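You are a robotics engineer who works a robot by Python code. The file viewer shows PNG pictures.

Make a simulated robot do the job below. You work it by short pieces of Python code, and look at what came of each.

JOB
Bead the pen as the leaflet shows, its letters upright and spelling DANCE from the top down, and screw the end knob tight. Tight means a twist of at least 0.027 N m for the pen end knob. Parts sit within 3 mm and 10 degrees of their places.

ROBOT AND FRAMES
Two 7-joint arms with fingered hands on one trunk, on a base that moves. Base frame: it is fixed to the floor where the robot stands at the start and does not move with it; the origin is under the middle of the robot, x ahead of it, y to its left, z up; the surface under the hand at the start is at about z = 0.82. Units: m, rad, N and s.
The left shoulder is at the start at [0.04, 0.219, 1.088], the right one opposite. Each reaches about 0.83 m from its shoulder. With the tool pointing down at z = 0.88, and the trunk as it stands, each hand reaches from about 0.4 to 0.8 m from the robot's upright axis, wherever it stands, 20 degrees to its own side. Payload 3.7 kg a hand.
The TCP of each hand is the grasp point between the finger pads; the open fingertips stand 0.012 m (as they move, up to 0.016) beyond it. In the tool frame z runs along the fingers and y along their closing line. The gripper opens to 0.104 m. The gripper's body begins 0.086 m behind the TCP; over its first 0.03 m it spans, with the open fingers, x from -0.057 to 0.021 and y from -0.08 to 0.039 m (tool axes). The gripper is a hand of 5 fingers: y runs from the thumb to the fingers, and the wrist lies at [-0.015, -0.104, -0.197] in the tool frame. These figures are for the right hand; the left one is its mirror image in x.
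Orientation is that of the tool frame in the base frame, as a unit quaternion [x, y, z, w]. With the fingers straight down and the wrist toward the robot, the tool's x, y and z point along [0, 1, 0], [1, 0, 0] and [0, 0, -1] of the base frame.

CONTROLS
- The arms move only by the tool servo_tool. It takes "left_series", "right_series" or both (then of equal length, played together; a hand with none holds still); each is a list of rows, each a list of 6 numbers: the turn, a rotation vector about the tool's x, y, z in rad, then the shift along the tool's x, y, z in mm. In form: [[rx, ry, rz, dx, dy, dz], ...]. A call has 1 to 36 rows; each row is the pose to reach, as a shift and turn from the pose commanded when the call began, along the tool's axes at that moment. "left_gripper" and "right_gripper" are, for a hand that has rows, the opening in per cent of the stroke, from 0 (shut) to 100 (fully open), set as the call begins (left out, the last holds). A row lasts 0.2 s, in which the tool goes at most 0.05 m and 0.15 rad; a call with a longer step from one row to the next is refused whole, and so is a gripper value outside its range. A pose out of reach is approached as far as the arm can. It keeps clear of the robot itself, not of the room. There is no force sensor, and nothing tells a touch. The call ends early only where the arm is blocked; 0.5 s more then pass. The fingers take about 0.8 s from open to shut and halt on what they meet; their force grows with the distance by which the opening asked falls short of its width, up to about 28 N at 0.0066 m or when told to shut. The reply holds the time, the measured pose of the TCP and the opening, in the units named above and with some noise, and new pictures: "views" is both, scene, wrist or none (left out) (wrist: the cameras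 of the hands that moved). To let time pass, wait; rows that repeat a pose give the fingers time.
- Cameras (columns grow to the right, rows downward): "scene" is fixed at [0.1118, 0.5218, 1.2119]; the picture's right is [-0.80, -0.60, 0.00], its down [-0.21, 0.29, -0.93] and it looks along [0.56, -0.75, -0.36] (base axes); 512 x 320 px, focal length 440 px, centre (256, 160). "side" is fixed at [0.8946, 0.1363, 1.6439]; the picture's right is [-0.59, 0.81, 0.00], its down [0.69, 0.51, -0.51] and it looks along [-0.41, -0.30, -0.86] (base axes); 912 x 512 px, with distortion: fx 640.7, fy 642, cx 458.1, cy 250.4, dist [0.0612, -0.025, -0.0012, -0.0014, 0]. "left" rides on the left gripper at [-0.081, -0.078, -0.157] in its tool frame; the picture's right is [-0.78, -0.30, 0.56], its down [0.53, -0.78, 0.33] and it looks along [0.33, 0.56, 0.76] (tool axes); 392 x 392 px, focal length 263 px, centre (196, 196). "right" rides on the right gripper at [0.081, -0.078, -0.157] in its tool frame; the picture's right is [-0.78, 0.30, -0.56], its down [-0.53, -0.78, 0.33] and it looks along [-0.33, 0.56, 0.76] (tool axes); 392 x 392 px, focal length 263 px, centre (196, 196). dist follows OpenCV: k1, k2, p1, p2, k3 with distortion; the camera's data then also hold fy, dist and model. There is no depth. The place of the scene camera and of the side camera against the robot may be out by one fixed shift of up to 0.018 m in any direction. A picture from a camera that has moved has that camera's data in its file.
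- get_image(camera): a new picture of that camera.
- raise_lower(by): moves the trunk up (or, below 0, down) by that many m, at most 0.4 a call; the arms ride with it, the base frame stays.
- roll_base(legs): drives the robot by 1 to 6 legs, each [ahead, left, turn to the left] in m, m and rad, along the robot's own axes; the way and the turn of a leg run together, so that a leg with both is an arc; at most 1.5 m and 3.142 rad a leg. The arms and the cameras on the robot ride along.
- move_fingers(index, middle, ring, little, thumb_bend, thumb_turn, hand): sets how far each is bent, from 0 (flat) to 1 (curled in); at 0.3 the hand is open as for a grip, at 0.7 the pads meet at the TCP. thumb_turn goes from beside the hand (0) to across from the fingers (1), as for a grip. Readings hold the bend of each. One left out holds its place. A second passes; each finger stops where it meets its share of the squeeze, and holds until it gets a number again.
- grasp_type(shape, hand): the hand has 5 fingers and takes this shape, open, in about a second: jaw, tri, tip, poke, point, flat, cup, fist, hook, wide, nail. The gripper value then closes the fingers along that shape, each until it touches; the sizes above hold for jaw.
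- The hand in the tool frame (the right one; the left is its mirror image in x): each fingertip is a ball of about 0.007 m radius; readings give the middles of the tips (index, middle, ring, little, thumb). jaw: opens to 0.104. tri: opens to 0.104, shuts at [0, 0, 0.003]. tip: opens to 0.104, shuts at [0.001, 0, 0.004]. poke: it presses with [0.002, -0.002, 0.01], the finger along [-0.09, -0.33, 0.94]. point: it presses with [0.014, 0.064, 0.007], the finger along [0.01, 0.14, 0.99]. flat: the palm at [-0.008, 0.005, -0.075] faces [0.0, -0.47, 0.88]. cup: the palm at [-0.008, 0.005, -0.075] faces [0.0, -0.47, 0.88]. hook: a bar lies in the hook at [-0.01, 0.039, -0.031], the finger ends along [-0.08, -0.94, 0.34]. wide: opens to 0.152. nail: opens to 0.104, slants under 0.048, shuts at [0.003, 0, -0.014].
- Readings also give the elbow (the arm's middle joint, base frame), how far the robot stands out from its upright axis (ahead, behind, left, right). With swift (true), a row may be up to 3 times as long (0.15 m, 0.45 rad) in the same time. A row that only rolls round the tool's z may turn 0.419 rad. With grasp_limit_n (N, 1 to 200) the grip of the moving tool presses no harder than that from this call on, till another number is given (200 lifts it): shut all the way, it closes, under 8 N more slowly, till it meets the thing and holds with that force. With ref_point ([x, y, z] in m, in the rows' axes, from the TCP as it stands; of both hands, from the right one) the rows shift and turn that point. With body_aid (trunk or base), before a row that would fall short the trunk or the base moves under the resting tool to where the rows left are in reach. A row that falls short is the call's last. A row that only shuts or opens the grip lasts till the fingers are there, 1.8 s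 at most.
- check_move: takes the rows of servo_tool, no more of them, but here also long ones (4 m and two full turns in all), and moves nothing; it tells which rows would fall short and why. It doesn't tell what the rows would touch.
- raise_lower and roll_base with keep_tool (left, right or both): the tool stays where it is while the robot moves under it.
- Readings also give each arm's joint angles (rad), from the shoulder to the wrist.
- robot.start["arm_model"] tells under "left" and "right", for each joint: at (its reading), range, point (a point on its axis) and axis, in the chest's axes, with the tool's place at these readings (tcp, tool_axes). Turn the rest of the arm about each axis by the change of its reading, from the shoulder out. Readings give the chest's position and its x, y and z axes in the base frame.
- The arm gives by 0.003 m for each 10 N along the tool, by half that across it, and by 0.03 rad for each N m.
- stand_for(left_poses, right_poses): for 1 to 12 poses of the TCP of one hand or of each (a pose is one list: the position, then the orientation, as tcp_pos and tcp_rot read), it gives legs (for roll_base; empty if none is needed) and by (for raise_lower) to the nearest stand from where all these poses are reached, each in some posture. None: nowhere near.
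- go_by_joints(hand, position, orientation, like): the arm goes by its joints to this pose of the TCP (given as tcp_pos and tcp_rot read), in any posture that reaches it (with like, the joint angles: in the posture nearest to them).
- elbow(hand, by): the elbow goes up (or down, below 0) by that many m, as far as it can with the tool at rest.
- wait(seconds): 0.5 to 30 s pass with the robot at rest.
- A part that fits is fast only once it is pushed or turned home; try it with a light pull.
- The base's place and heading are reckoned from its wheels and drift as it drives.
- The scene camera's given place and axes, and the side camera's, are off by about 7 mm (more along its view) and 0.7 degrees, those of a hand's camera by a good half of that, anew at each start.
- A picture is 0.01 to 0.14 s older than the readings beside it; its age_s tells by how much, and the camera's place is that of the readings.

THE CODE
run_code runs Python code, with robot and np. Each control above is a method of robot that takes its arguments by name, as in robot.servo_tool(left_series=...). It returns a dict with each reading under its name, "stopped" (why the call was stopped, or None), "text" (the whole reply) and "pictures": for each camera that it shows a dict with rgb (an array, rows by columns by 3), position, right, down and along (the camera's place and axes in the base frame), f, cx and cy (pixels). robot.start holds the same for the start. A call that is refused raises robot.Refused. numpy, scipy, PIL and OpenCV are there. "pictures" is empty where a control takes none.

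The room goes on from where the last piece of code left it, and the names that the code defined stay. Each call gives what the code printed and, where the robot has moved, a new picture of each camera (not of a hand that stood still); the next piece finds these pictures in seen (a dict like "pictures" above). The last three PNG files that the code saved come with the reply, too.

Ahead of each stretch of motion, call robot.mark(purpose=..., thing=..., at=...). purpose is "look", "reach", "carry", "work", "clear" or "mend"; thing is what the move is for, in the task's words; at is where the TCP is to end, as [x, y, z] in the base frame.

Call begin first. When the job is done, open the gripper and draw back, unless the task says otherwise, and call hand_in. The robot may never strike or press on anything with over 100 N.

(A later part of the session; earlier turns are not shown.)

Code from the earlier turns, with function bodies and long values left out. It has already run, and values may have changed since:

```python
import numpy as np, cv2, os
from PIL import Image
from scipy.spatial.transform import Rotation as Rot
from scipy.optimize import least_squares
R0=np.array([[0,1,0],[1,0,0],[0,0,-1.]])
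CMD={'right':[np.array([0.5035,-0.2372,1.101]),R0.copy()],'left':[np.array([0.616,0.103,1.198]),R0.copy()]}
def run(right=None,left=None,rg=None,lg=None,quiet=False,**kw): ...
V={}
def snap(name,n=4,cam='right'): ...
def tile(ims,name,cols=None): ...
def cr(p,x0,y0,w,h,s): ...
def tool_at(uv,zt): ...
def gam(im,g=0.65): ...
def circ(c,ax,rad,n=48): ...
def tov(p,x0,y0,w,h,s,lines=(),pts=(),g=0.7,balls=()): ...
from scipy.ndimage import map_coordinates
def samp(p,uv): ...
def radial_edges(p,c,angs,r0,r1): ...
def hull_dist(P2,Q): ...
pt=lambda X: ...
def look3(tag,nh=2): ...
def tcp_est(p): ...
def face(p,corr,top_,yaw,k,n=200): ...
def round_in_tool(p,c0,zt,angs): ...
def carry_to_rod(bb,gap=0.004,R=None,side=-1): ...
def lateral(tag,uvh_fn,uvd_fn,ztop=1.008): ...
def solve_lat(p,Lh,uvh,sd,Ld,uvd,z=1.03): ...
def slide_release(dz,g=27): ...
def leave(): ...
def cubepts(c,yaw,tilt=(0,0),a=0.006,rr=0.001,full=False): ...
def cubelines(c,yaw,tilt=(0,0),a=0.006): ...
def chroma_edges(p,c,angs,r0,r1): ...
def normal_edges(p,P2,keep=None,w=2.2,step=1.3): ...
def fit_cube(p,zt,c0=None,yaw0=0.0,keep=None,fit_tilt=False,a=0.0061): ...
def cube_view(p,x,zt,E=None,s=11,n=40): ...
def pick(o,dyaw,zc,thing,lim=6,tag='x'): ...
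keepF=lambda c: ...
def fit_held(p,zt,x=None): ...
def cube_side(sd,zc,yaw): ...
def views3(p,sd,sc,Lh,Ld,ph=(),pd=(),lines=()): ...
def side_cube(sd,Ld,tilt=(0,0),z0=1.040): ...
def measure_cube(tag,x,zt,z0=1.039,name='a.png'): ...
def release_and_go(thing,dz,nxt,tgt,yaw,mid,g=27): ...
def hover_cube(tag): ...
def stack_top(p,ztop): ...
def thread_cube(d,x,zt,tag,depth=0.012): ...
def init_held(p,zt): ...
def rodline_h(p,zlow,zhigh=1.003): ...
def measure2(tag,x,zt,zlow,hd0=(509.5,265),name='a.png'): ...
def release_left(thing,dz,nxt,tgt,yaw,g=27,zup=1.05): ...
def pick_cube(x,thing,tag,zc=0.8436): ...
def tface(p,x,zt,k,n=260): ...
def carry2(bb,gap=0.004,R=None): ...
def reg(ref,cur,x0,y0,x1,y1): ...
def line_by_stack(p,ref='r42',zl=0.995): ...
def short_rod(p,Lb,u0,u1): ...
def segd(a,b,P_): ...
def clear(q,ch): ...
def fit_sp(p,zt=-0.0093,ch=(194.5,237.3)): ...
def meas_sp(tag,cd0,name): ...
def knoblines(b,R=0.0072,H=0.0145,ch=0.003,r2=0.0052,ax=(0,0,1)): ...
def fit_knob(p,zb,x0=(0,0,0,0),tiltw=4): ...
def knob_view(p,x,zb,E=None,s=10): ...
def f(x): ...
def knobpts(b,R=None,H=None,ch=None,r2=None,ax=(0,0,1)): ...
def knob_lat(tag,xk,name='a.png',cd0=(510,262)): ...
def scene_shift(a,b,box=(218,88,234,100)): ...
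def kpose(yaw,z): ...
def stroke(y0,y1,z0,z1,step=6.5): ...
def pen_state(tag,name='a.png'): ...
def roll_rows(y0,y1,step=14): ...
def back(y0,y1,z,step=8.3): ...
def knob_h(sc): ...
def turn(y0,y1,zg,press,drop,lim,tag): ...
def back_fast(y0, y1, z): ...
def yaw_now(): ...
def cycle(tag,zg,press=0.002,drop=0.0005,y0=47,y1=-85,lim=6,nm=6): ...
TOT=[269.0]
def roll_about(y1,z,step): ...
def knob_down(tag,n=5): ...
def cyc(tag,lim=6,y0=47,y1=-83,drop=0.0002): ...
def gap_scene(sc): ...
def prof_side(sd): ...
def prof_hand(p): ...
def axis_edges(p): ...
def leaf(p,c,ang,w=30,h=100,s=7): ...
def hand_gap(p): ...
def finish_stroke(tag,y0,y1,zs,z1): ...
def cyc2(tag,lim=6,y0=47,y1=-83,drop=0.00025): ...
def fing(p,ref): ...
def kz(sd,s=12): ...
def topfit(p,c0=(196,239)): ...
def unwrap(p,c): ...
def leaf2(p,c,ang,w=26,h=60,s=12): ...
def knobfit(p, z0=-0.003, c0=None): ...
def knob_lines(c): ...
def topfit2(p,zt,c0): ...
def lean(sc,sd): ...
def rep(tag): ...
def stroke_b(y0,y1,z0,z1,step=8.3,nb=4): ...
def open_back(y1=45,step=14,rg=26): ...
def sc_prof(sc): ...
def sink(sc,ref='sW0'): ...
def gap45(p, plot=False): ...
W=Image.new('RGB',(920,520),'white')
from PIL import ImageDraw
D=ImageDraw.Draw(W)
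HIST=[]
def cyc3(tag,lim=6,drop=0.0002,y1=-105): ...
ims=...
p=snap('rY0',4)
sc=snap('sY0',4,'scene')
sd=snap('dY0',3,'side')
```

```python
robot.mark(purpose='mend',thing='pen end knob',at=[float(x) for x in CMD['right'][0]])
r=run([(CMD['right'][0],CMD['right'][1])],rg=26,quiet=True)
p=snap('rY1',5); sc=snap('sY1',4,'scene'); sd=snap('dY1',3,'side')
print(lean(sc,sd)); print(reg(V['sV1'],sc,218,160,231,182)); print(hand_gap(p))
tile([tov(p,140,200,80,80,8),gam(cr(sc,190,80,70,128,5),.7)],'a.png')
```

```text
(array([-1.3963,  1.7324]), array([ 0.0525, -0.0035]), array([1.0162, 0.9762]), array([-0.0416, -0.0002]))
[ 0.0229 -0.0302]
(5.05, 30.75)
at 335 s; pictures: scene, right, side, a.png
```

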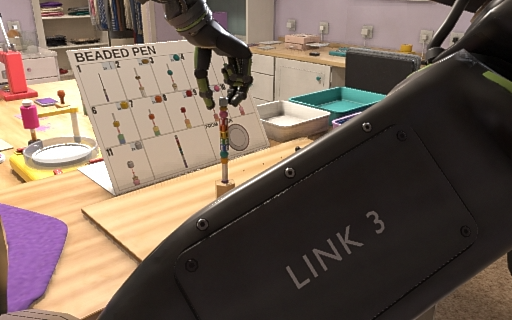

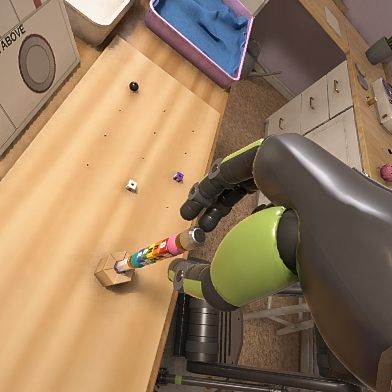

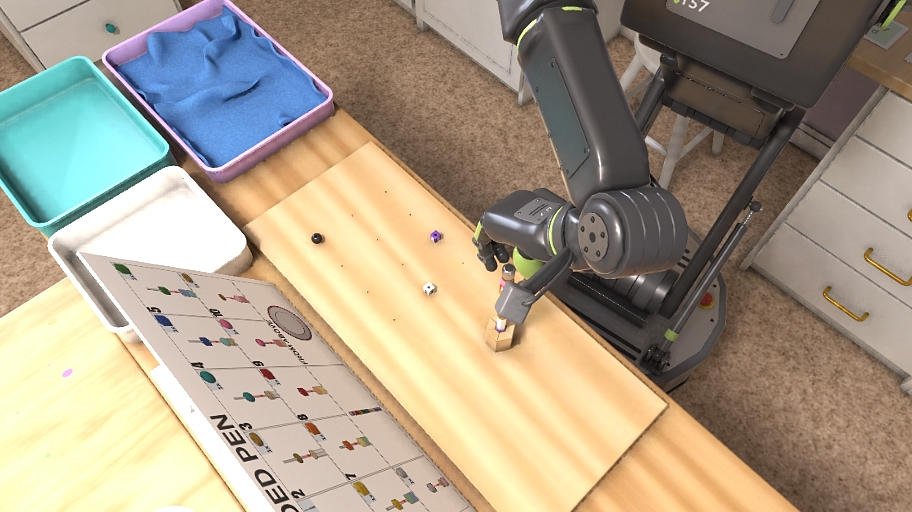

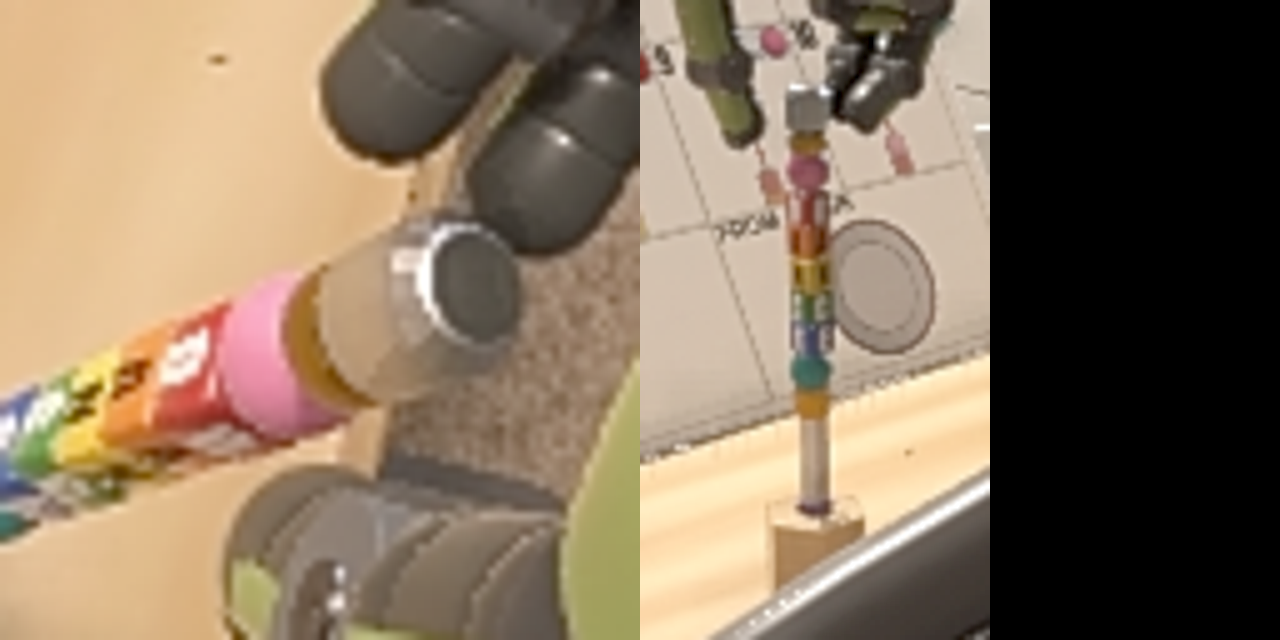

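```python
ks=list(V.keys()); i0=ks.index('s58') if 's58' in ks else 0
out=[]
for k in ks[max(0,i0-40):]:
    p=V[k]
    try:
        R=p['cmd'][1]; yw=Rot.from_matrix(R@R0.T).as_euler('xyz',degrees=True)[2]
        if k[0] in 'r': out.append('%s t%.0f y%.0f z%.4f w%.0f'%(k,p['r']['time_s'],yw,p['r']['right_tcp_pos'][2],p['r']['right_width']*1000))
    except Exception as e: out.append(k+' ?')
print('\n'.join(out)); print([k for k in ks[max(0,i0-40):] if k[0]!='r'])
```

```text
r45b t122 y0 z0.8451 w9
r45c t124 y0 z0.8725 w9
r46 t127 y-10 z1.0412 w10
r47 t128 y-10 z1.0285 w10
rel5 t130 y-10 z1.0083 w30
r48 t136 y-35 z0.8494 w26
r49a t137 y-35 z0.8256 w25
r49b t139 y-35 z0.8265 w9
r49c t140 y-35 z0.8646 w8
r50 t143 y-10 z1.0253 w8
r51 t144 y-10 z1.0211 w8
r52 t145 y-10 z1.0192 w8
r53 t146 y-10 z1.0083 w8
r54 t148 y-10 z1.0067 w37
r55 t154 y-10 z0.8705 w29
r56a t155 y-10 z0.8441 w31
r56b t157 y-10 z0.8440 w13
r56c t158 y-10 z0.8713 w10
r57 t162 y-10 z1.0428 w9
r58 t163 y-10 z1.0364 w11
r59 t165 y-10 z1.0295 w11
r60 t165 y-10 z1.0292 w11
r61 t167 y-55 z1.0288 w12
r62 t169 y-100 z1.0287 w12
r63 t171 y-100 z1.0270 w29
r64 t175 y45 z1.0281 w29
r65g t177 y45 z1.0264 w9
r65 t182 y-92 z1.0261 w9
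r66 t183 y-92 z1.0246 w26
r67g t189 y47 z1.0280 w6
r67e t193 y-85 z1.0265 w4
r67 t194 y-85 z1.0267 w30
rk0 t197 y47 z1.0269 w30
rk0g t198 y47 z1.0266 w10
rk0e t202 y-83 z1.0262 w10
rk1 t206 y47 z1.0256 w29
rk1g t207 y47 z1.0253 w10
rk1e t211 y-83 z1.0264 w10
rk2 t215 y47 z1.0270 w27
rk2g t216 y47 z1.0266 w12
rk2e t220 y-83 z1.0261 w10
rk3 t222 y-83 z1.0264 w25
rk4 t225 y47 z1.0258 w25
rk4g t226 y47 z1.0243 w9
rk4p t227 y47 z1.0272 w9
rk4e t231 y-83 z1.0256 w10
rk4o t233 y-83 z1.0256 w26
rk5e t240 y-83 z1.0260 w8
rk5o t242 y-83 z1.0260 w26
rk6e t250 y-83 z1.0251 w9
rk6o t251 y-83 z1.0261 w27
rk7e t259 y-83 z1.0249 w10
rk7o t260 y-83 z1.0250 w26
rk8e t268 y-83 z1.0241 w12
rk8o t269 y-83 z1.0241 w27
rk9e t277 y-83 z1.0247 w5
rk9o t279 y-83 z1.0245 w25
rq t279 y-83 z1.0245 w25
rT0 t280 y-45 z1.0256 w25
rT1 t282 y-45 z1.0253 w12
rT2 t282 y-50 z1.0256 w10
rT3 t283 y-55 z1.0260 w8
rT4 t284 y-61 z1.0258 w8
rT5 t285 y-67 z1.0257 w8
rT6 t286 y-73 z1.0257 w8
rT7 t287 y-79 z1.0257 w9
rT7b t287 y-79 z1.0257 w9
rU0 t288 y-79 z1.0258 w26
rU1 t295 y45 z1.0512 w29
rV0 t295 y45 z1.0512 w29
rV1 t295 y45 z1.0512 w29
rW0 t299 y45 z1.0273 w29
rW1 t300 y45 z1.0249 w29
rW2 t301 y45 z1.0242 w6
rW2b t301 y45 z1.0242 w6
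rW3 t304 y-30 z1.0257 w7
rW4 t307 y-105 z1.0235 w6
rW5 t310 y45 z1.0246 w28
rX0e t316 y-105 z1.0248 w5
rX0 t319 y45 z1.0238 w27
rX1e t325 y-105 z1.0246 w4
rX1 t328 y45 z1.0252 w25
rX2e t334 y-105 z1.0234 w2
rY0 t334 y-105 z1.0234 w2
rY1 t335 y-105 z1.0239 w28
['d46', 's46', 's47', 'd47', 'srel5', 's48', 'd50', 's50', 'd51', 's51', 'd52', 's52', 's53', 'd53', 's54', 's55', 'd55', 'd57', 's57', 'd58', 's58', 'd59', 's59', 'd60', 's60', 's61', 'd61', 's62', 'd62', 's63', 'd63', 's64', 'd64', 's65g', 's65', 'd65', 's66', 'd66', 'sK0', 's67g', 's67e', 'd67e', 's67', 'd67', 'sk0', 'sk0e', 'dk0e', 'sk1', 'sk1e', 'dk1e', 'sk2', 'sk2e', 'dk2e', 'sk3', 'dk3', 'sk4', 'sk4g', 'sk4p', 'sk4e', 'dk4e', 'dk4o', 'sk5', 'sk5e', 'dk5e', 'dk5o', 'sk6', 'sk6e', 'dk6e', 'dk6o', 'sk7', 'sk7e', 'dk7e', 'dk7o', 'sk8', 'sk8e', 'dk8e', 'dk8o', 'sk9', 'sk9e', 'dk9e', 'dk9o', 'sq', 'dq', 'dT0', 'sT1', 'dT1', 'dT2', 'sT2', 'dT3', 'sT3', 'dT4', 'sT4', 'dT5', 'sT5', 'dT6', 'sT6', 'dT7', 'sT7', 'dU0', 'sU1', 'dV0', 'sV0', 'sV1', 'dV1', 'sW0', 'dW0', 'sW2', 'dW2', 'sW2b', 'dW2b', 'sW3', 'dW3', 'sW4', 'dW4', 'sW5', 'dW5', 'sX0e', 'sX0', 'dX0', 'sX1e', 'sX1', 'dX1', 'sX2e', 'sY0', 'dY0', 'sY1', 'dY1']
at 335 s; pictures: none, as the robot has not moved
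```

```python
names=['s64','sk0','sk1','sk2','sk4','sk5','sk6','sk7','sk8','sk9','sV1','sW5','sX0','sX1','sY1']
ims=[]
for nm in names:
    sc=V[nm]; s=reg(V['sV1'],sc,218,112,231,135)
    x=223.4+s[0]; vs=np.arange(93,125,0.05); v=np.mean([samp(sc,np.c_[np.full_like(vs,x+o),vs]) for o in np.arange(-2.5,2.6,0.5)],0)
    # area-based edges: bottom of knob from the blue channel
    B=v[:,2]; hi=B[(vs>101)&(vs<103.5)].mean(); lo=B[(vs>107.3)&(vs<108.8)].min()
    m=(vs>103)&(vs<108); eb=103+((B[m]-lo)/(hi-lo)).sum()*0.05
    bg=v[(vs<94.3)].mean(0); kk=v[(vs>100)&(vs<103)].mean(0); m=(vs>93)&(vs<100); et=93+((v[m,0]-kk[0])/(bg[0]-kk[0])).sum()*0.05
    print(nm,'t',sc['r']['time_s'],'stack',s.round(2),'knob bottom %.2f top %.2f'%(eb,et))
    im=Image.fromarray(gam(cr(sc,214,92,20,26,12),.7)); ImageDraw.Draw(im).text((2,2),nm,fill='blue'); ims.append(im)
tile(ims,'a.png',8)
ims=[]
for nm in ['d63','d66','d67','dk3','dk4o','dk5o','dk6o','dk7o','dk8o','dk9o','dU0','dY1']:
    sd=V[nm]; h=reg(V['dU0'],sd,487,325,515,352); print(nm,prof_side(sd),h.round(2))
    im=Image.fromarray(gam(cr(sd,497,258,22,30,11),.7)); ImageDraw.Draw(im).text((2,2),nm,fill='blue'); ims.append(im)
tile(ims,'b.png',6)
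```

```text
s64 t 175.4 stack [ 0.68 -0.16] knob bottom 106.36 top 95.59
sk0 t 196.7 stack [0.76 0.05] knob bottom 106.04 top 96.03
sk1 t 205.9 stack [ 0.56 -0.04] knob bottom 106.58 top 96.14
sk2 t 215.0 stack [0.65 0.06] knob bottom 106.53 top 96.00
sk4 t 224.7 stack [ 0.6  -0.22] knob bottom 106.51 top 96.18
sk5 t 235.3 stack [0.71 0.04] knob bottom 106.57 top 96.55
sk6 t 244.3 stack [0.66 0.01] knob bottom 106.51 top 96.58
sk7 t 253.4 stack [0.67 0.02] knob bottom 106.51 top 96.67
sk8 t 263.1 stack [0.68 0.04] knob bottom 106.49 top 97.26
sk9 t 272.0 stack [ 0.56 -0.16] knob bottom 106.64 top 97.18
sV1 t 294.8 stack [0. 0.] knob bottom 106.34 top 97.40
sW5 t 310.5 stack [0.01 0.01] knob bottom 106.43 top 97.55
sX0 t 319.4 stack [ 0.1  -0.06] knob bottom 106.46 top 97.26
sX1 t 328.5 stack [0.01 0.01] knob bottom 106.49 top 97.46
sY1 t 335.3 stack [0.09 0.02] knob bottom 106.33 top 98.22
d63 (np.float64(262.1), np.float64(278.05)) [ 0.11 -0.78]
d66 (np.float64(262.15), np.float64(278.0)) [ 0.05 -0.85]
d67 (np.float64(262.35), np.float64(278.25)) [ 0.08 -0.83]
dk3 (np.float64(262.9), np.float64(278.9)) [ 0.08 -0.83]
dk4o (np.float64(262.9), np.float64(278.9)) [ 0.09 -0.83]
dk5o (np.float64(263.0), np.float64(278.9)) [ 0.06 -0.85]
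dk6o (np.float64(263.0), np.float64(278.95)) [ 0.06 -0.79]
dk7o (np.float64(263.05), np.float64(279.0)) [ 0.1 -0.8]
dk8o (np.float64(263.2), np.float64(279.05)) [ 0.1  -0.79]
dk9o (np.float64(263.65), np.float64(279.9)) [0.01 0.01]
dU0 (np.float64(263.95), np.float64(279.95)) [-0.  0.]
dY1 (np.float64(263.85), np.float64(279.9)) [-0.04 -0.  ]
at 335 s; pictures: a.png, b.png
```

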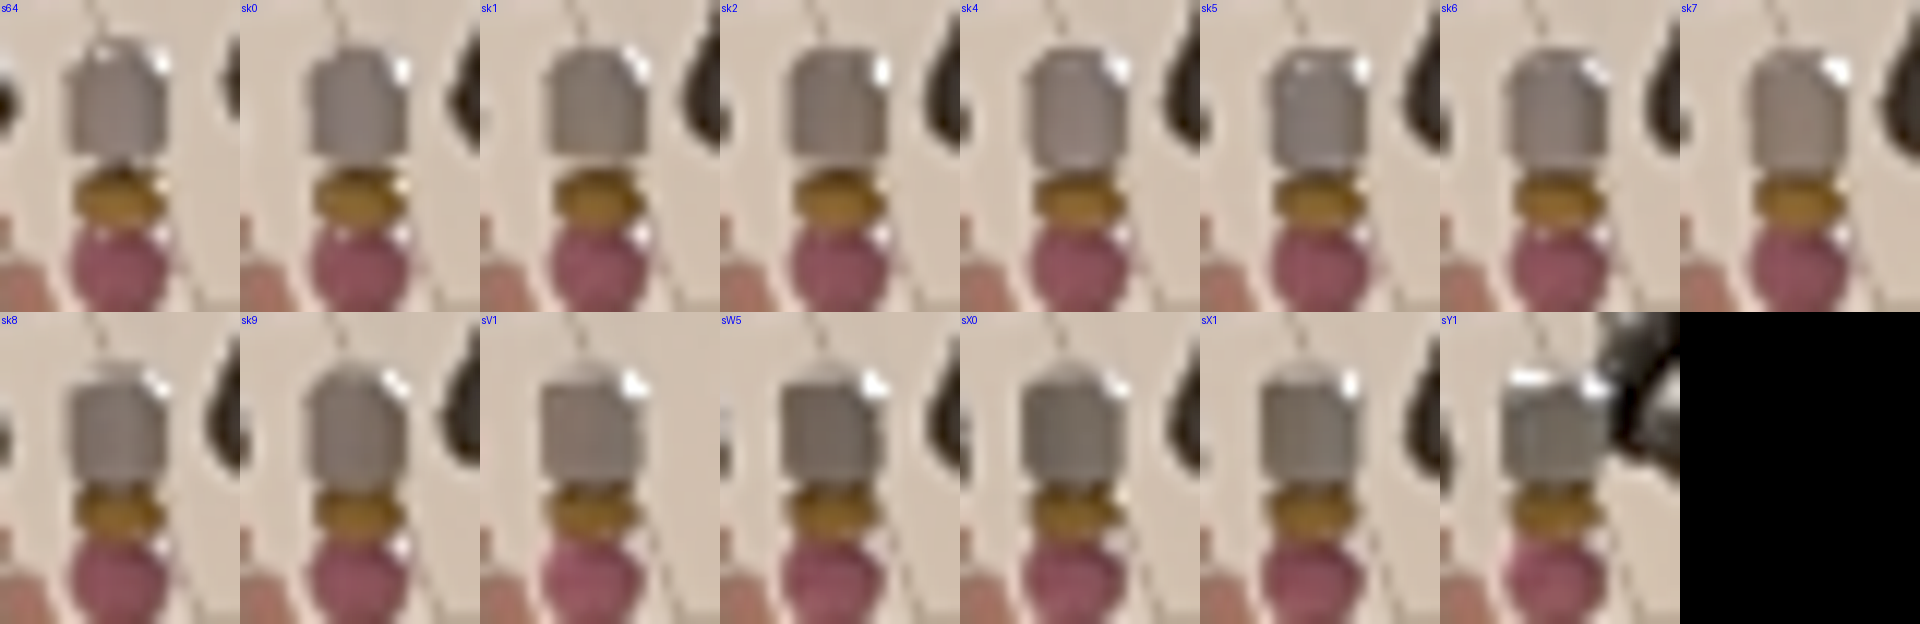

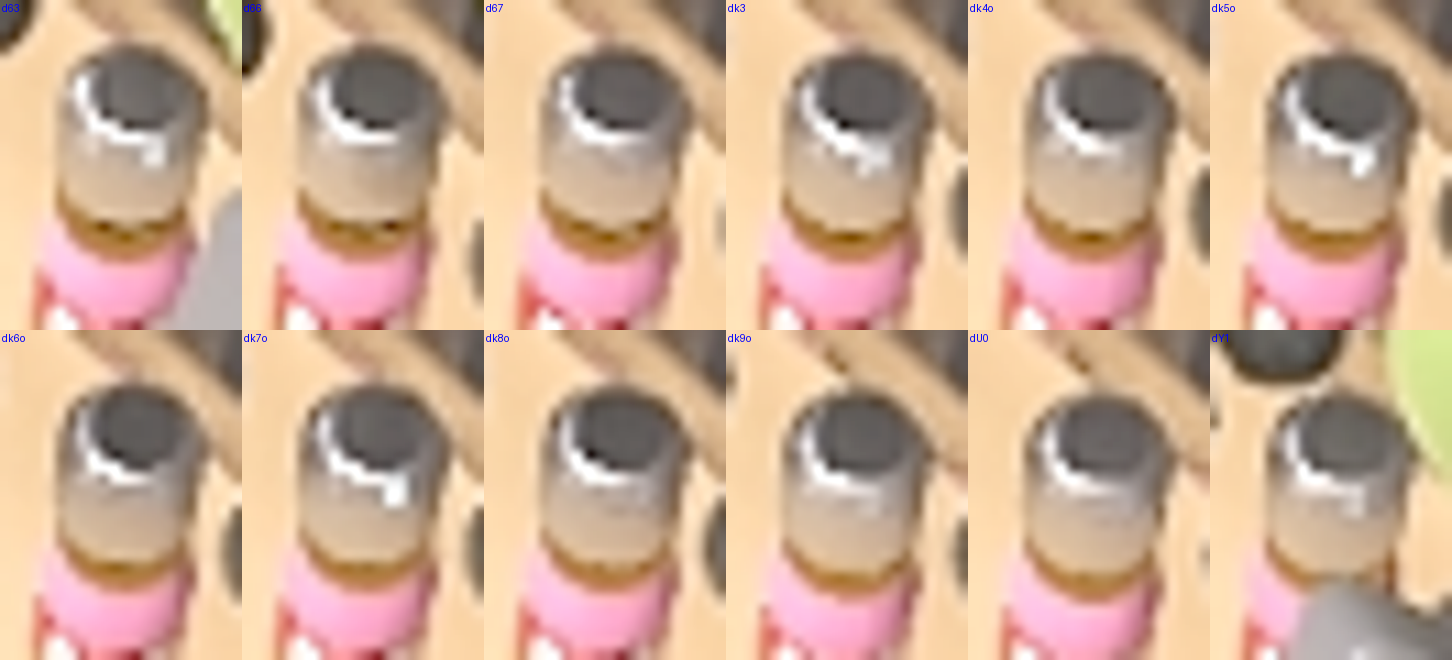

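```python
def regm(ref,cur,mask,x0=(0,0)):
    a=cv2.GaussianBlur(ref['rgb'].astype(np.float32),(0,0),0.9); b=cv2.GaussianBlur(cur['rgb'].astype(np.float32),(0,0),0.9)
    yy,xx=np.nonzero(mask); T=a[yy,xx]
    def f(x): return np.concatenate([(map_coordinates(b[:,:,k],[yy+x[1],xx+x[0]],order=3,prefilter=True)*x[2+k]+x[5+k]-T[:,k]) for k in range(3)])
    s=least_squares(f,[x0[0]+.01,x0[1]+.01,1,1,1,0,0,0],loss='soft_l1',f_scale=5,x_scale=[.1,.1,.02,.02,.02,3,3,3]); return s.x[:2]
ref=V['rW1']; c=topfit(ref,(196,239)); a=pt([c])[0]; b=pt([c+[0,0,0.1]])[0]; d=(a-b)/np.linalg.norm(a-b); nn=np.array([-d[1],d[0]])
yy,xx=np.mgrid[:392,:392]+0.5; S=(xx-a[0])*d[0]+(yy-a[1])*d[1]; O=(xx-a[0])*nn[0]+(yy-a[1])*nn[1]
rr=np.hypot(S+2,O)
segs={'ktop':(rr>7.5)&(rr<12.5)&(S>0)&(O<3),'kbot':(S>-22.5)&(S<-15)&(np.abs(O)<7),'spacer':(S>-27.5)&(S<-23)&(np.abs(O)<7),'pink':(S>-36)&(S<-29)&(np.abs(O)<11),'D':(S>-46)&(S<-36)&(np.abs(O)<11),'AN':(S>-58)&(S<-46)&(np.abs(O)<11),'CE':(S>-70)&(S<-58)&(np.abs(O)<10),'low':(S>-86)&(S<-70)&(np.abs(O)<7),'holder':(S>-110)&(S<-86)&(np.abs(O)<18)}
vis=ref['rgb'].copy()
for i,(k,m) in enumerate(segs.items()): vis[m]=(vis[m]*0.6+np.array([(255,0,0),(0,255,0),(0,0,255)][i%3])*0.4).astype(np.uint8)
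Image.fromarray(vis).crop((80,210,220,300)).resize((1120,720),Image.NEAREST).save('a.png')
print(list(segs))
for nm in ('rW0','rW5','rX0','rX1'):
    sh=np.array([regm(ref,V[nm],m) for m in segs.values()])
    print(nm,'along',(sh@d).round(2),'\n     across',(sh@nn).round(2))
```

```text
['ktop', 'kbot', 'spacer', 'pink', 'D', 'AN', 'CE', 'low', 'holder']
rW0 along [-0.52 -1.54 -0.92 -0.74 -0.68 -0.55 -0.59 -0.38 -0.29] 
     across [ 0.49  0.46 -0.18 -0.3  -0.37 -0.38 -0.37 -0.38 -0.25]
rW5 along [-0.41 -1.18 -0.85 -1.05 -0.54 -0.34 -0.53 -0.52 -0.75] 
     across [ 0.4  -0.37  0.19 -0.3  -0.19 -0.15 -0.17 -0.   -0.03]
rX0 along [-0.06 -0.53 -0.47 -0.4  -0.35 -0.23 -0.16  0.01  0.19] 
     across [ 0.07 -0.21 -0.17 -0.32 -0.32 -0.39 -0.44 -0.3  -0.6 ]
rX1 along [-0.41 -1.13 -1.31 -1.03 -0.87 -0.49 -0.92 -1.15 -1.23] 
     across [-0.22 -0.3  -0.92 -0.39 -0.32 -0.24 -0.34 -0.13 -0.27]
at 335 s; pictures: a.png
```

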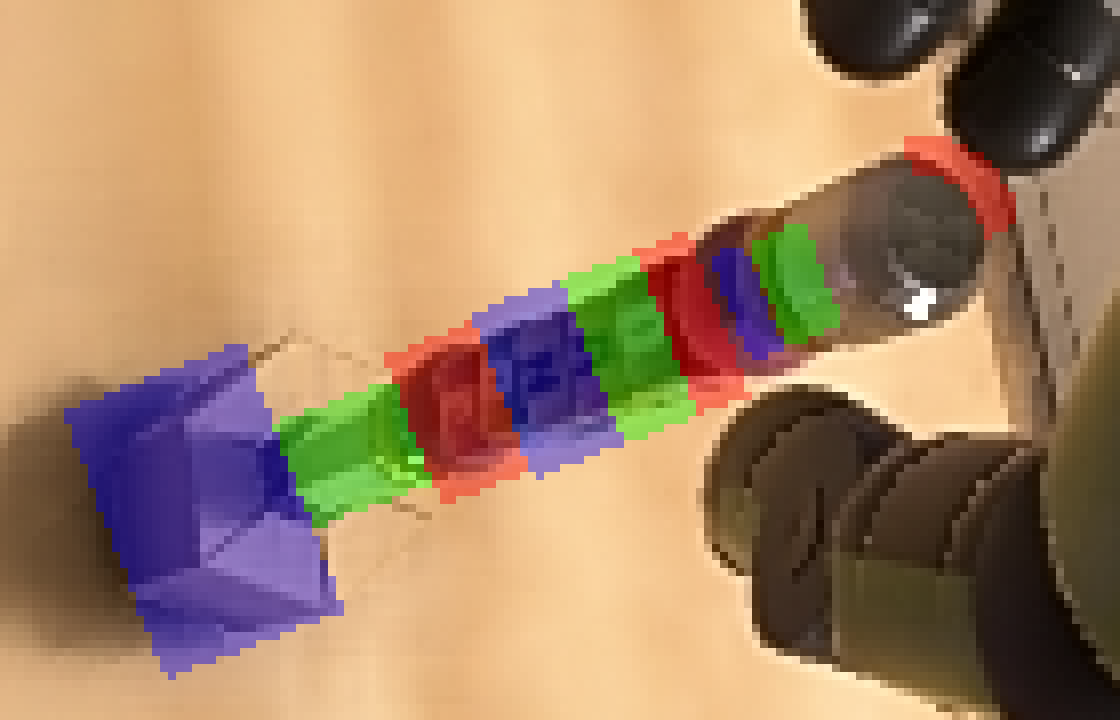

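```python
def ftop(p):
    best=None
    g=p['rgb'].astype(float)
    return g
ims=[]
for nm in ['rT1','rT2','rT3','rT4','rT5','rT6','rT7','rU0','rW4','rX0e','rX1e','rY1']:
    im=Image.fromarray(gam(cr(V[nm],172,222,40,34,11),.7)); ImageDraw.Draw(im).text((2,2),nm,fill='blue'); ims.append(im)
tile(ims,'a.png',4)
for nm in ['rT1','rT2','rT4','rT7','rk5e','rk6e','rk7e','rk8e','rk9e']:
    r=V[nm]['r']; print(nm,r['right_fingertips'][0],r['right_fingertips'][4],r['right_bend'])
for nm in ['rW2','rW3','rW4','rX0e','rX1e','rX2e']:
    r=V[nm]['r']; print(nm,r['right_bend'],r['right_width'])
```

```text
rT1 [0.0008, 0.0129, 0.0037] [0.001, -0.0114, 0.0032] [0.66, 0.95, 0.98, 0.99, 0.66, 1.0]
rT2 [0.0008, 0.0129, 0.0037] [0.0003, -0.0121, 0.0032] [0.66, 1.0, 1.0, 1.0, 0.67, 1.0]
rT4 [0.0008, 0.0129, 0.0037] [-0.0015, -0.0123, 0.0028] [0.66, 1.0, 1.0, 1.0, 0.67, 1.0]
rT7 [0.001, 0.0104, 0.0037] [-0.0005, -0.0131, 0.0032] [0.66, 1.0, 1.0, 1.0, 0.67, 1.0]
rk5e [0.0003, 0.0108, 0.0051] [0.0005, -0.0149, 0.0027] [0.66, 1.0, 1.0, 1.0, 0.65, 1.0]
rk6e [0.0015, 0.0094, 0.0046] [0.0006, -0.0151, 0.0027] [0.66, 0.98, 0.99, 1.0, 0.64, 1.0]
rk7e [0.0006, 0.0118, 0.004] [0.0, -0.0128, 0.0035] [0.66, 1.0, 1.0, 1.0, 0.66, 1.0]
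rk8e [0.0011, 0.0112, 0.0042] [0.0, -0.0138, 0.0022] [0.67, 1.0, 1.0, 1.0, 0.65, 1.0]
rk9e [0.0022, 0.0047, 0.0031] [-0.0018, -0.0096, 0.0007] [0.71, 1.0, 1.0, 1.0, 0.67, 1.0]
rW2 [0.68, 0.68, 0.98, 0.99, 0.66, 1.0] 0.0064
rW3 [0.69, 0.69, 1.0, 1.0, 0.66, 1.0] 0.0068
rW4 [0.68, 0.68, 1.0, 1.0, 0.67, 1.0] 0.0064
rX0e [0.68, 0.69, 1.0, 1.0, 0.66, 1.0] 0.0049
rX1e [0.7, 0.66, 1.0, 1.0, 0.67, 1.0] 0.004
rX2e [0.68, 0.71, 1.0, 1.0, 0.71, 1.0] 0.0024
at 335 s; pictures: a.png
```

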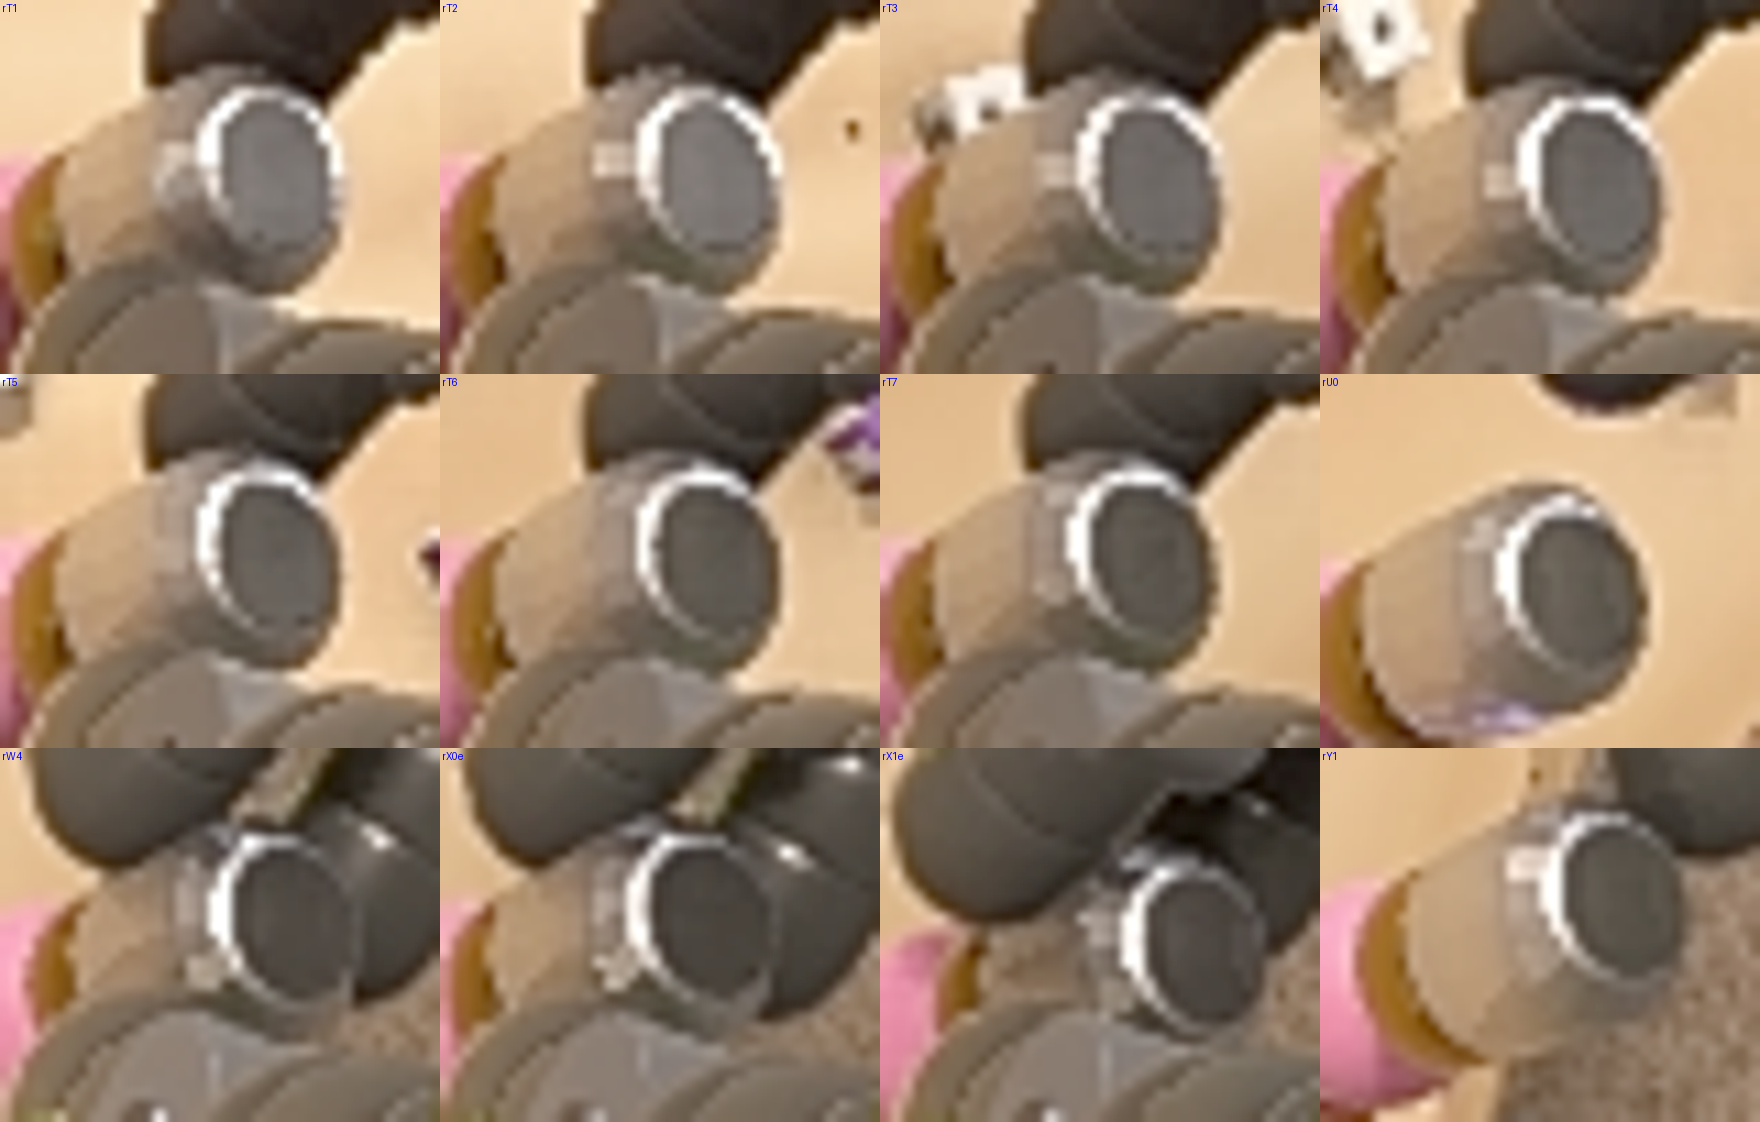

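```python
def arc_top(sd):
    g=sd['rgb'].astype(float)[:,:,1]; out=[]
    for x in range(503,514):
        col=g[258:272,x]; bg=np.median(col[:3]); kn=col[np.argmin(col[3:12])+3]; th=(bg+max(kn,70))/2
        i=np.argmax(col<th); out.append(258+i-1+(col[i-1]-th)/(col[i-1]-col[i])+0.5)
    return np.array(out)
def face_c(sd):
    # centroid of the dark top face
    g=cv2.resize(sd['rgb'][258:276,499:519].astype(np.float32),None,fx=8,fy=8,interpolation=cv2.INTER_CUBIC); L=g.mean(2)
    th=np.percentile(L,5)+28; n,lab=cv2.connectedComponents((L<th).astype(np.uint8)); m=lab==lab[int((267.3-258)*8),int((509-499)*8)]
    yy,xx=np.nonzero(m); return np.round([499+(xx.mean()+.5)/8,258+(yy.mean()+.5)/8,m.sum()/64],2)
np.set_printoptions(linewidth=200)
for nm,sn in [('d63','s63'),('d66','s66'),('d67','s67'),('dk3','sk3'),('dk4o','sk5'),('dk5o','sk6'),('dk6o','sk7'),('dk7o','sk8'),('dk8o','sk9'),('dk9o','sq'),('dU0','sV1'),('dY1','sY1')]:
    a=arc_top(V[nm]); s=reg(V['sV1'],V[sn],218,112,231,135)
    print(nm,'arc %.2f'%a.mean(),'face',face_c(V[nm]),'scene x %.2f'%s[0],'corr %.2f'%(a.mean()+s[0]/0.58*0.87),(a-260).round(1))
```

```text
d63 arc 261.37 face [510.52 266.33  62.19] scene x 0.66 corr 262.36 [ 4.1 -2.1  3.2  3.1  2.4  1.8  2.   2.2  2.3 -1.9 -1.9]
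d66 arc 261.28 face [510.24 266.46  59.58] scene x 0.79 corr 262.46 [ 3.8 -1.8  3.4  3.   2.1  1.8  2.   2.2  2.6 -1.9 -3.1]
d67 arc 261.45 face [510.33 266.54  59.64] scene x 0.83 corr 262.69 [ 4.2 -1.8  3.4  3.2  2.5  1.8  2.1  2.2  2.7 -2.1 -2.4]
dk3 arc 261.68 face [510.59 267.06  61.  ] scene x 0.71 corr 262.74 [ 4.7 -1.8  4.4  3.3  3.1  2.4  2.2  2.9  3.  -3.4 -2.3]
dk4o arc 261.84 face [510.73 267.08  62.31] scene x 0.71 corr 262.91 [ 4.6 -1.7  4.2  3.4  3.2  2.4  2.4  2.8  2.9 -1.8 -2.1]
dk5o arc 261.61 face [510.48 267.2   66.16] scene x 0.66 corr 262.61 [ 4.7 -1.7  4.1  3.3  3.2  2.6  2.1  2.8  3.1 -4.  -2.4]
dk6o arc 261.89 face [509.79 266.77  52.55] scene x 0.67 corr 262.89 [ 4.8 -1.8  4.4  3.7  3.2  2.7  2.3  3.   3.1 -2.2 -2.3]
code112:5: RuntimeWarning: divide by zero encountered in scalar divide
  i=np.argmax(col<th); out.append(258+i-1+(col[i-1]-th)/(col[i-1]-col[i])+0.5)
dk7o arc -inf face [510.67 267.42  63.86] scene x 0.68 corr -inf [ 4.9 -2.4  4.3  3.8  3.3  2.8  2.5  3.   3.1 -inf -2.3]
dk8o arc 262.07 face [510.49 267.53  62.5 ] scene x 0.56 corr 262.91 [ 5.1 -2.   4.4  4.   3.4  3.   2.7  3.1  3.6 -2.  -2.4]
dk9o arc 262.36 face [510.34 267.91  62.41] scene x 0.15 corr 262.58 [ 5.7  5.   4.9  0.3  0.9  3.   3.1  3.4  3.7 -1.9 -2.1]
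dU0 arc 262.55 face [510.5  268.26  63.45] scene x 0.00 corr 262.55 [ 6.   5.2  5.2  0.3  0.8  3.6  3.6  3.9  4.2 -2.4 -2.4]
dY1 arc 261.10 face [509.71 267.52  46.11] scene x 0.09 corr 261.23 [-1.1 -1.5 -1.5 -1.5 -1.5 -1.8  3.6  3.8  4.1  4.8  4.8]
at 335 s; pictures: none, as the robot has not moved
```

```python
def facefit(p,c0):
    # fit the dark flat top face (inner edge of the bright ring)
    E=radial_edges(p,c0,range(0,360,10),3.5,7.3); zt_=-0.0045
    s=least_squares(lambda x:hull_dist(pt(np.array(circ([x[0],x[1],zt_],[0,0,1],x[2]))),E),list(tool_at(c0,zt_)[:2])+[0.0046],x_scale=1e-3,loss='cauchy',f_scale=0.3)
    return np.r_[s.x[:2],zt_],s.x[2]
outs=[];prof=[]
for nm,c0 in (('rT0',(195,240)),('rT1',(197,237.7)),('rT2',(197.4,237.6)),('rT3',(197,238.3)),('rT4',(197,238.2)),('rT5',(197,238.5)),('rT6',(196.8,238.3)),('rT7',(196.8,238.5)),('rU0',(195.3,240.7))):
    p=V[nm]; c,rr=facefit(p,c0); u=unwrap(p,c); yw=Rot.from_matrix(Rot.from_quat(p['r']['right_tcp_rot']).as_matrix()@R0.T).as_euler('xyz',degrees=True)[2]
    print(nm,'yaw %.1f'%yw,(c*1000).round(2),round(rr*1000,2),pt([c]).round(2))
    u=u[6:]; v=u.mean(2); v=(v-np.percentile(v[:18,100:300],2))/(np.percentile(v[:18,100:300],99)-np.percentile(v[:18,100:300],2))
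    im=Image.fromarray(cv2.resize((np.clip(v*0.8+0.1,0,1)*255).astype(np.uint8),None,fx=4,fy=1.8,interpolation=cv2.INTER_CUBIC)).convert('RGB'); D=ImageDraw.Draw(im)
    for a in range(0,340,36): D.line([(a*4,0),(a*4,5)],fill='red')
    D.text((2,10),nm+' %.0f'%yw,fill='blue'); outs.append(im)
tile(outs,'a.png',1)
```

```text
rT0 yaw -44.8 [-0.16 -0.61 -4.5 ] 4.47 [[195.32 240.36]]
rT1 yaw -45.1 [-0.69  2.08 -4.5 ] 4.44 [[197.05 237.35]]
rT2 yaw -49.9 [-0.61  1.81 -4.5 ] 4.47 [[196.85 237.63]]
rT3 yaw -55.0 [-1.07  1.44 -4.5 ] 4.65 [[197.21 238.41]]
rT4 yaw -61.0 [-1.25  1.43 -4.5 ] 4.68 [[197.41 238.55]]
rT5 yaw -66.8 [-1.22  1.4  -4.5 ] 4.78 [[197.36 238.56]]
rT6 yaw -73.1 [-1.03  1.36 -4.5 ] 4.76 [[197.13 238.48]]
rT7 yaw -78.7 [-0.78  1.17 -4.5 ] 4.83 [[196.77 238.54]]
rU0 yaw -79.0 [-0.69 -1.04 -4.5 ] 4.77 [[195.74 241.29]]
at 335 s; pictures: a.png
```

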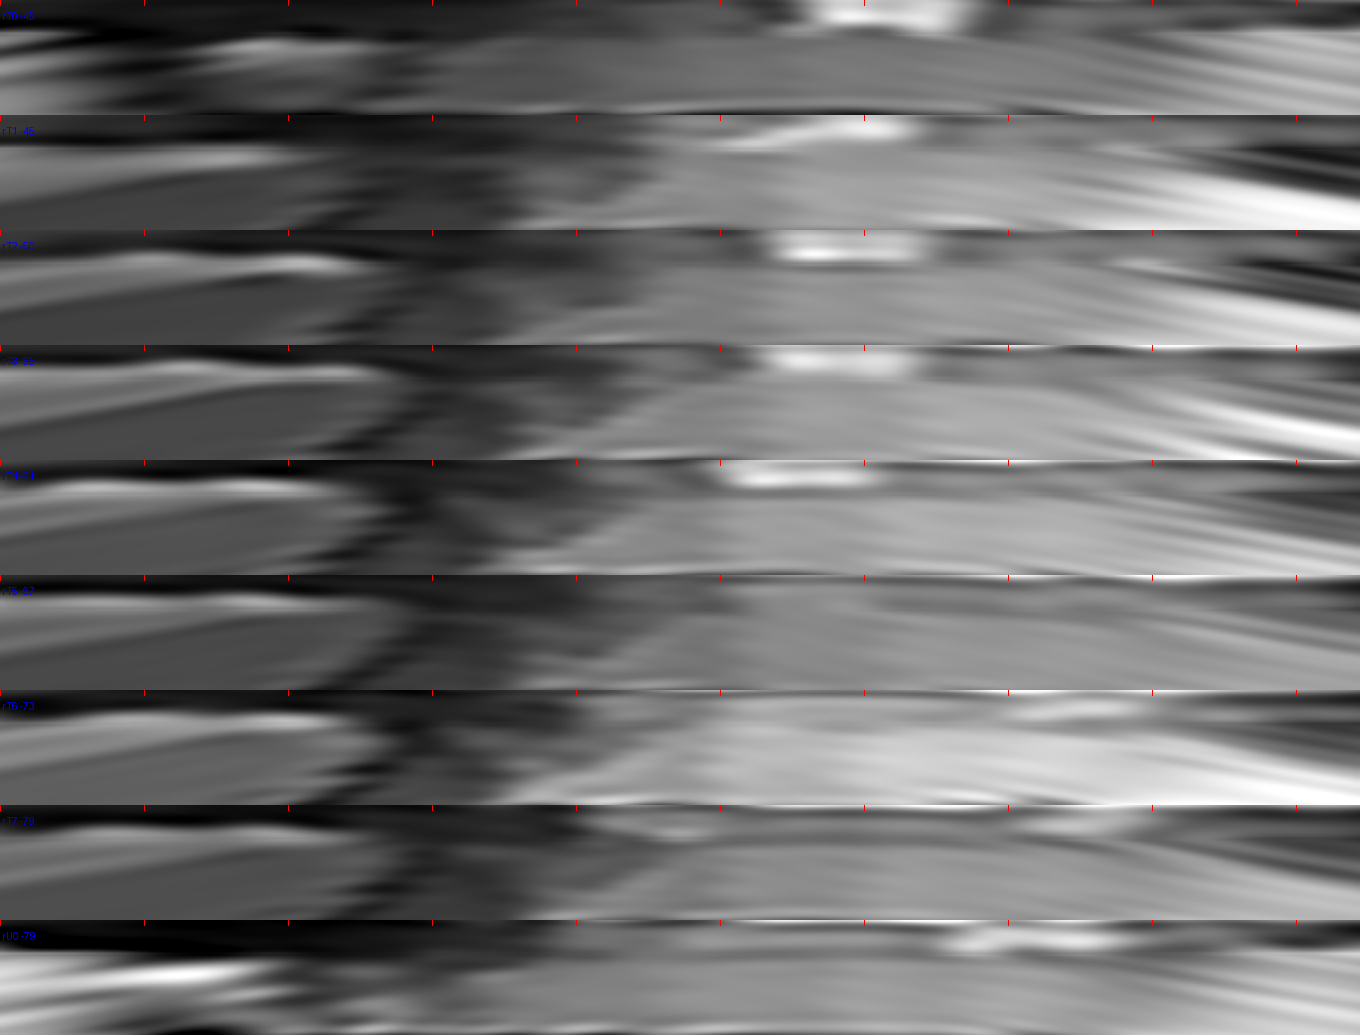

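```python
robot.mark(purpose='work',thing='pen end knob',at=[float(x) for x in kpose(-69,1.0222)[0]])
r=roll_about(-42,None,14)
p,sc,sd,w,h=rep('Z0'); p=snap('rZ0',5)
c,rr=facefit(p,(196,238.5)); print(c*1000,rr,pt([c]))
tile([tov(p,165,215,46,46,11),gam(cr(sc,205,86,38,38,13.3),.7),gam(cr(sd,490,255,38,38,13.3),.7)],'a.png')
```

```text
Z0 t 337.0 yaw -42 tip mm [-0.05 -0.01] scene [0.02 0.01] side [0.01 0.01] holder [0.01 0.01] m-c [-0.1  0.4  2.5] tips [[0.0089, 0.0211, 0.0042], [-0.0092, 0.021, 0.0046], [-0.0001, -0.0224, 0.0031]]
[-1.1265  1.3998 -4.5   ] 0.004561042421195407 [[197.2589 238.5027]]
at 337 s; pictures: scene, right, side, a.png
```

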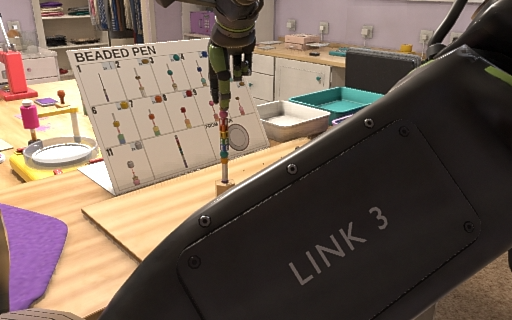

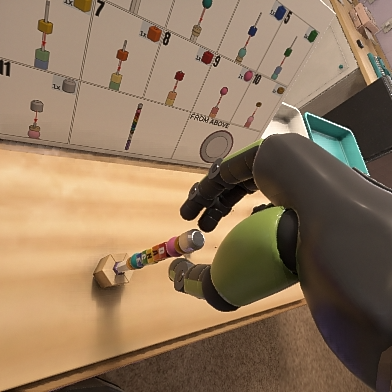

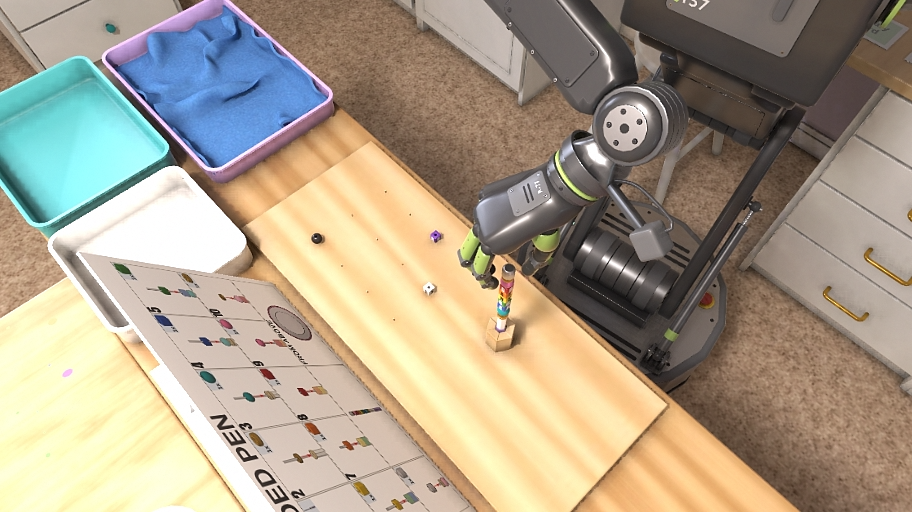

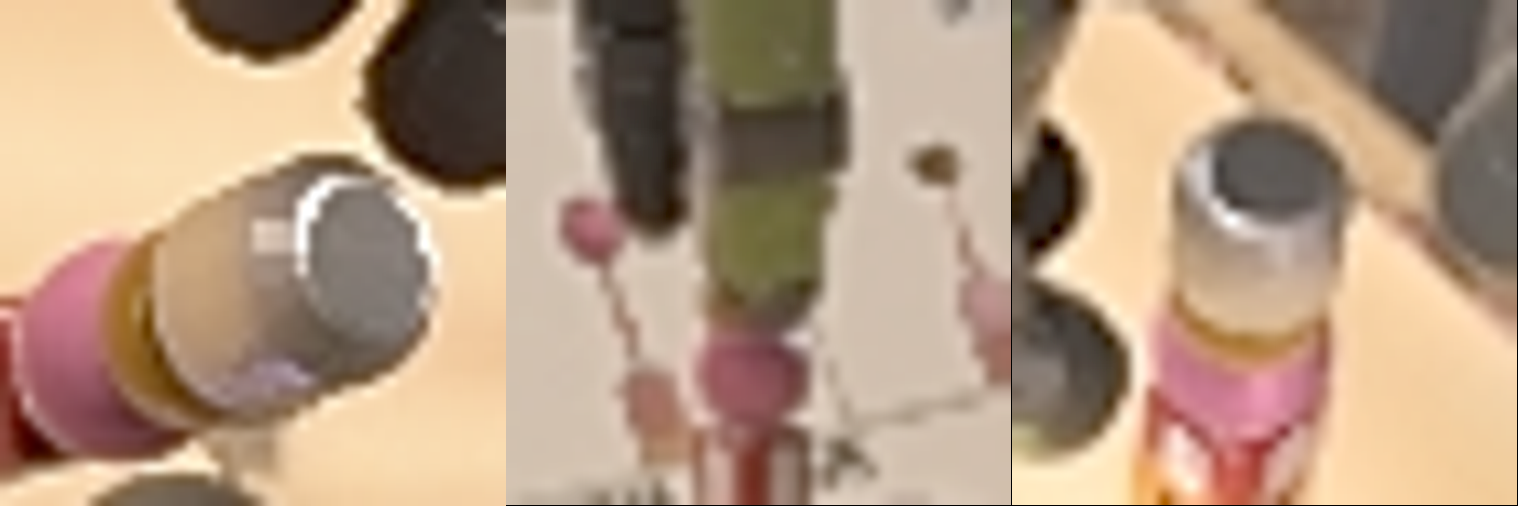

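```python
def sampc(p,uv): 
    g=p['rgb'].astype(float); return np.stack([map_coordinates(g[:,:,k],[uv[...,1]-.5,uv[...,0]-.5],order=3) for k in range(3)],-1)
def strip(p,c,s=14):
    a=pt([c])[0]; b=pt([c+[0,0,0.05]])[0]; d=(a-b)/np.linalg.norm(a-b); nn=np.array([-d[1],d[0]])
    S,O=np.meshgrid(np.arange(-62,12,1/s),np.arange(-13,13,1/s))
    return np.clip(sampc(p,a+S[...,None]*d+O[...,None]*nn),0,255).astype(np.uint8)
ims=[]
for nm,c0 in (('rT0',(195,240)),('rZ0',(197,238.5))):
    c,_=facefit(V[nm],c0); im=Image.fromarray(gam(strip(V[nm],c),.7)); D=ImageDraw.Draw(im)
    for x in range(2,74,4): D.line([(x*14,175),(x*14,189)],fill='blue')
    ims.append(im)
tile(ims,'a.png',1)
tile([gam(cr(V[n],495,258,28,44,16),.7) for n in ('dT0','dZ0')],'b.png')
```

```text
at 337 s; pictures: a.png, b.png
```

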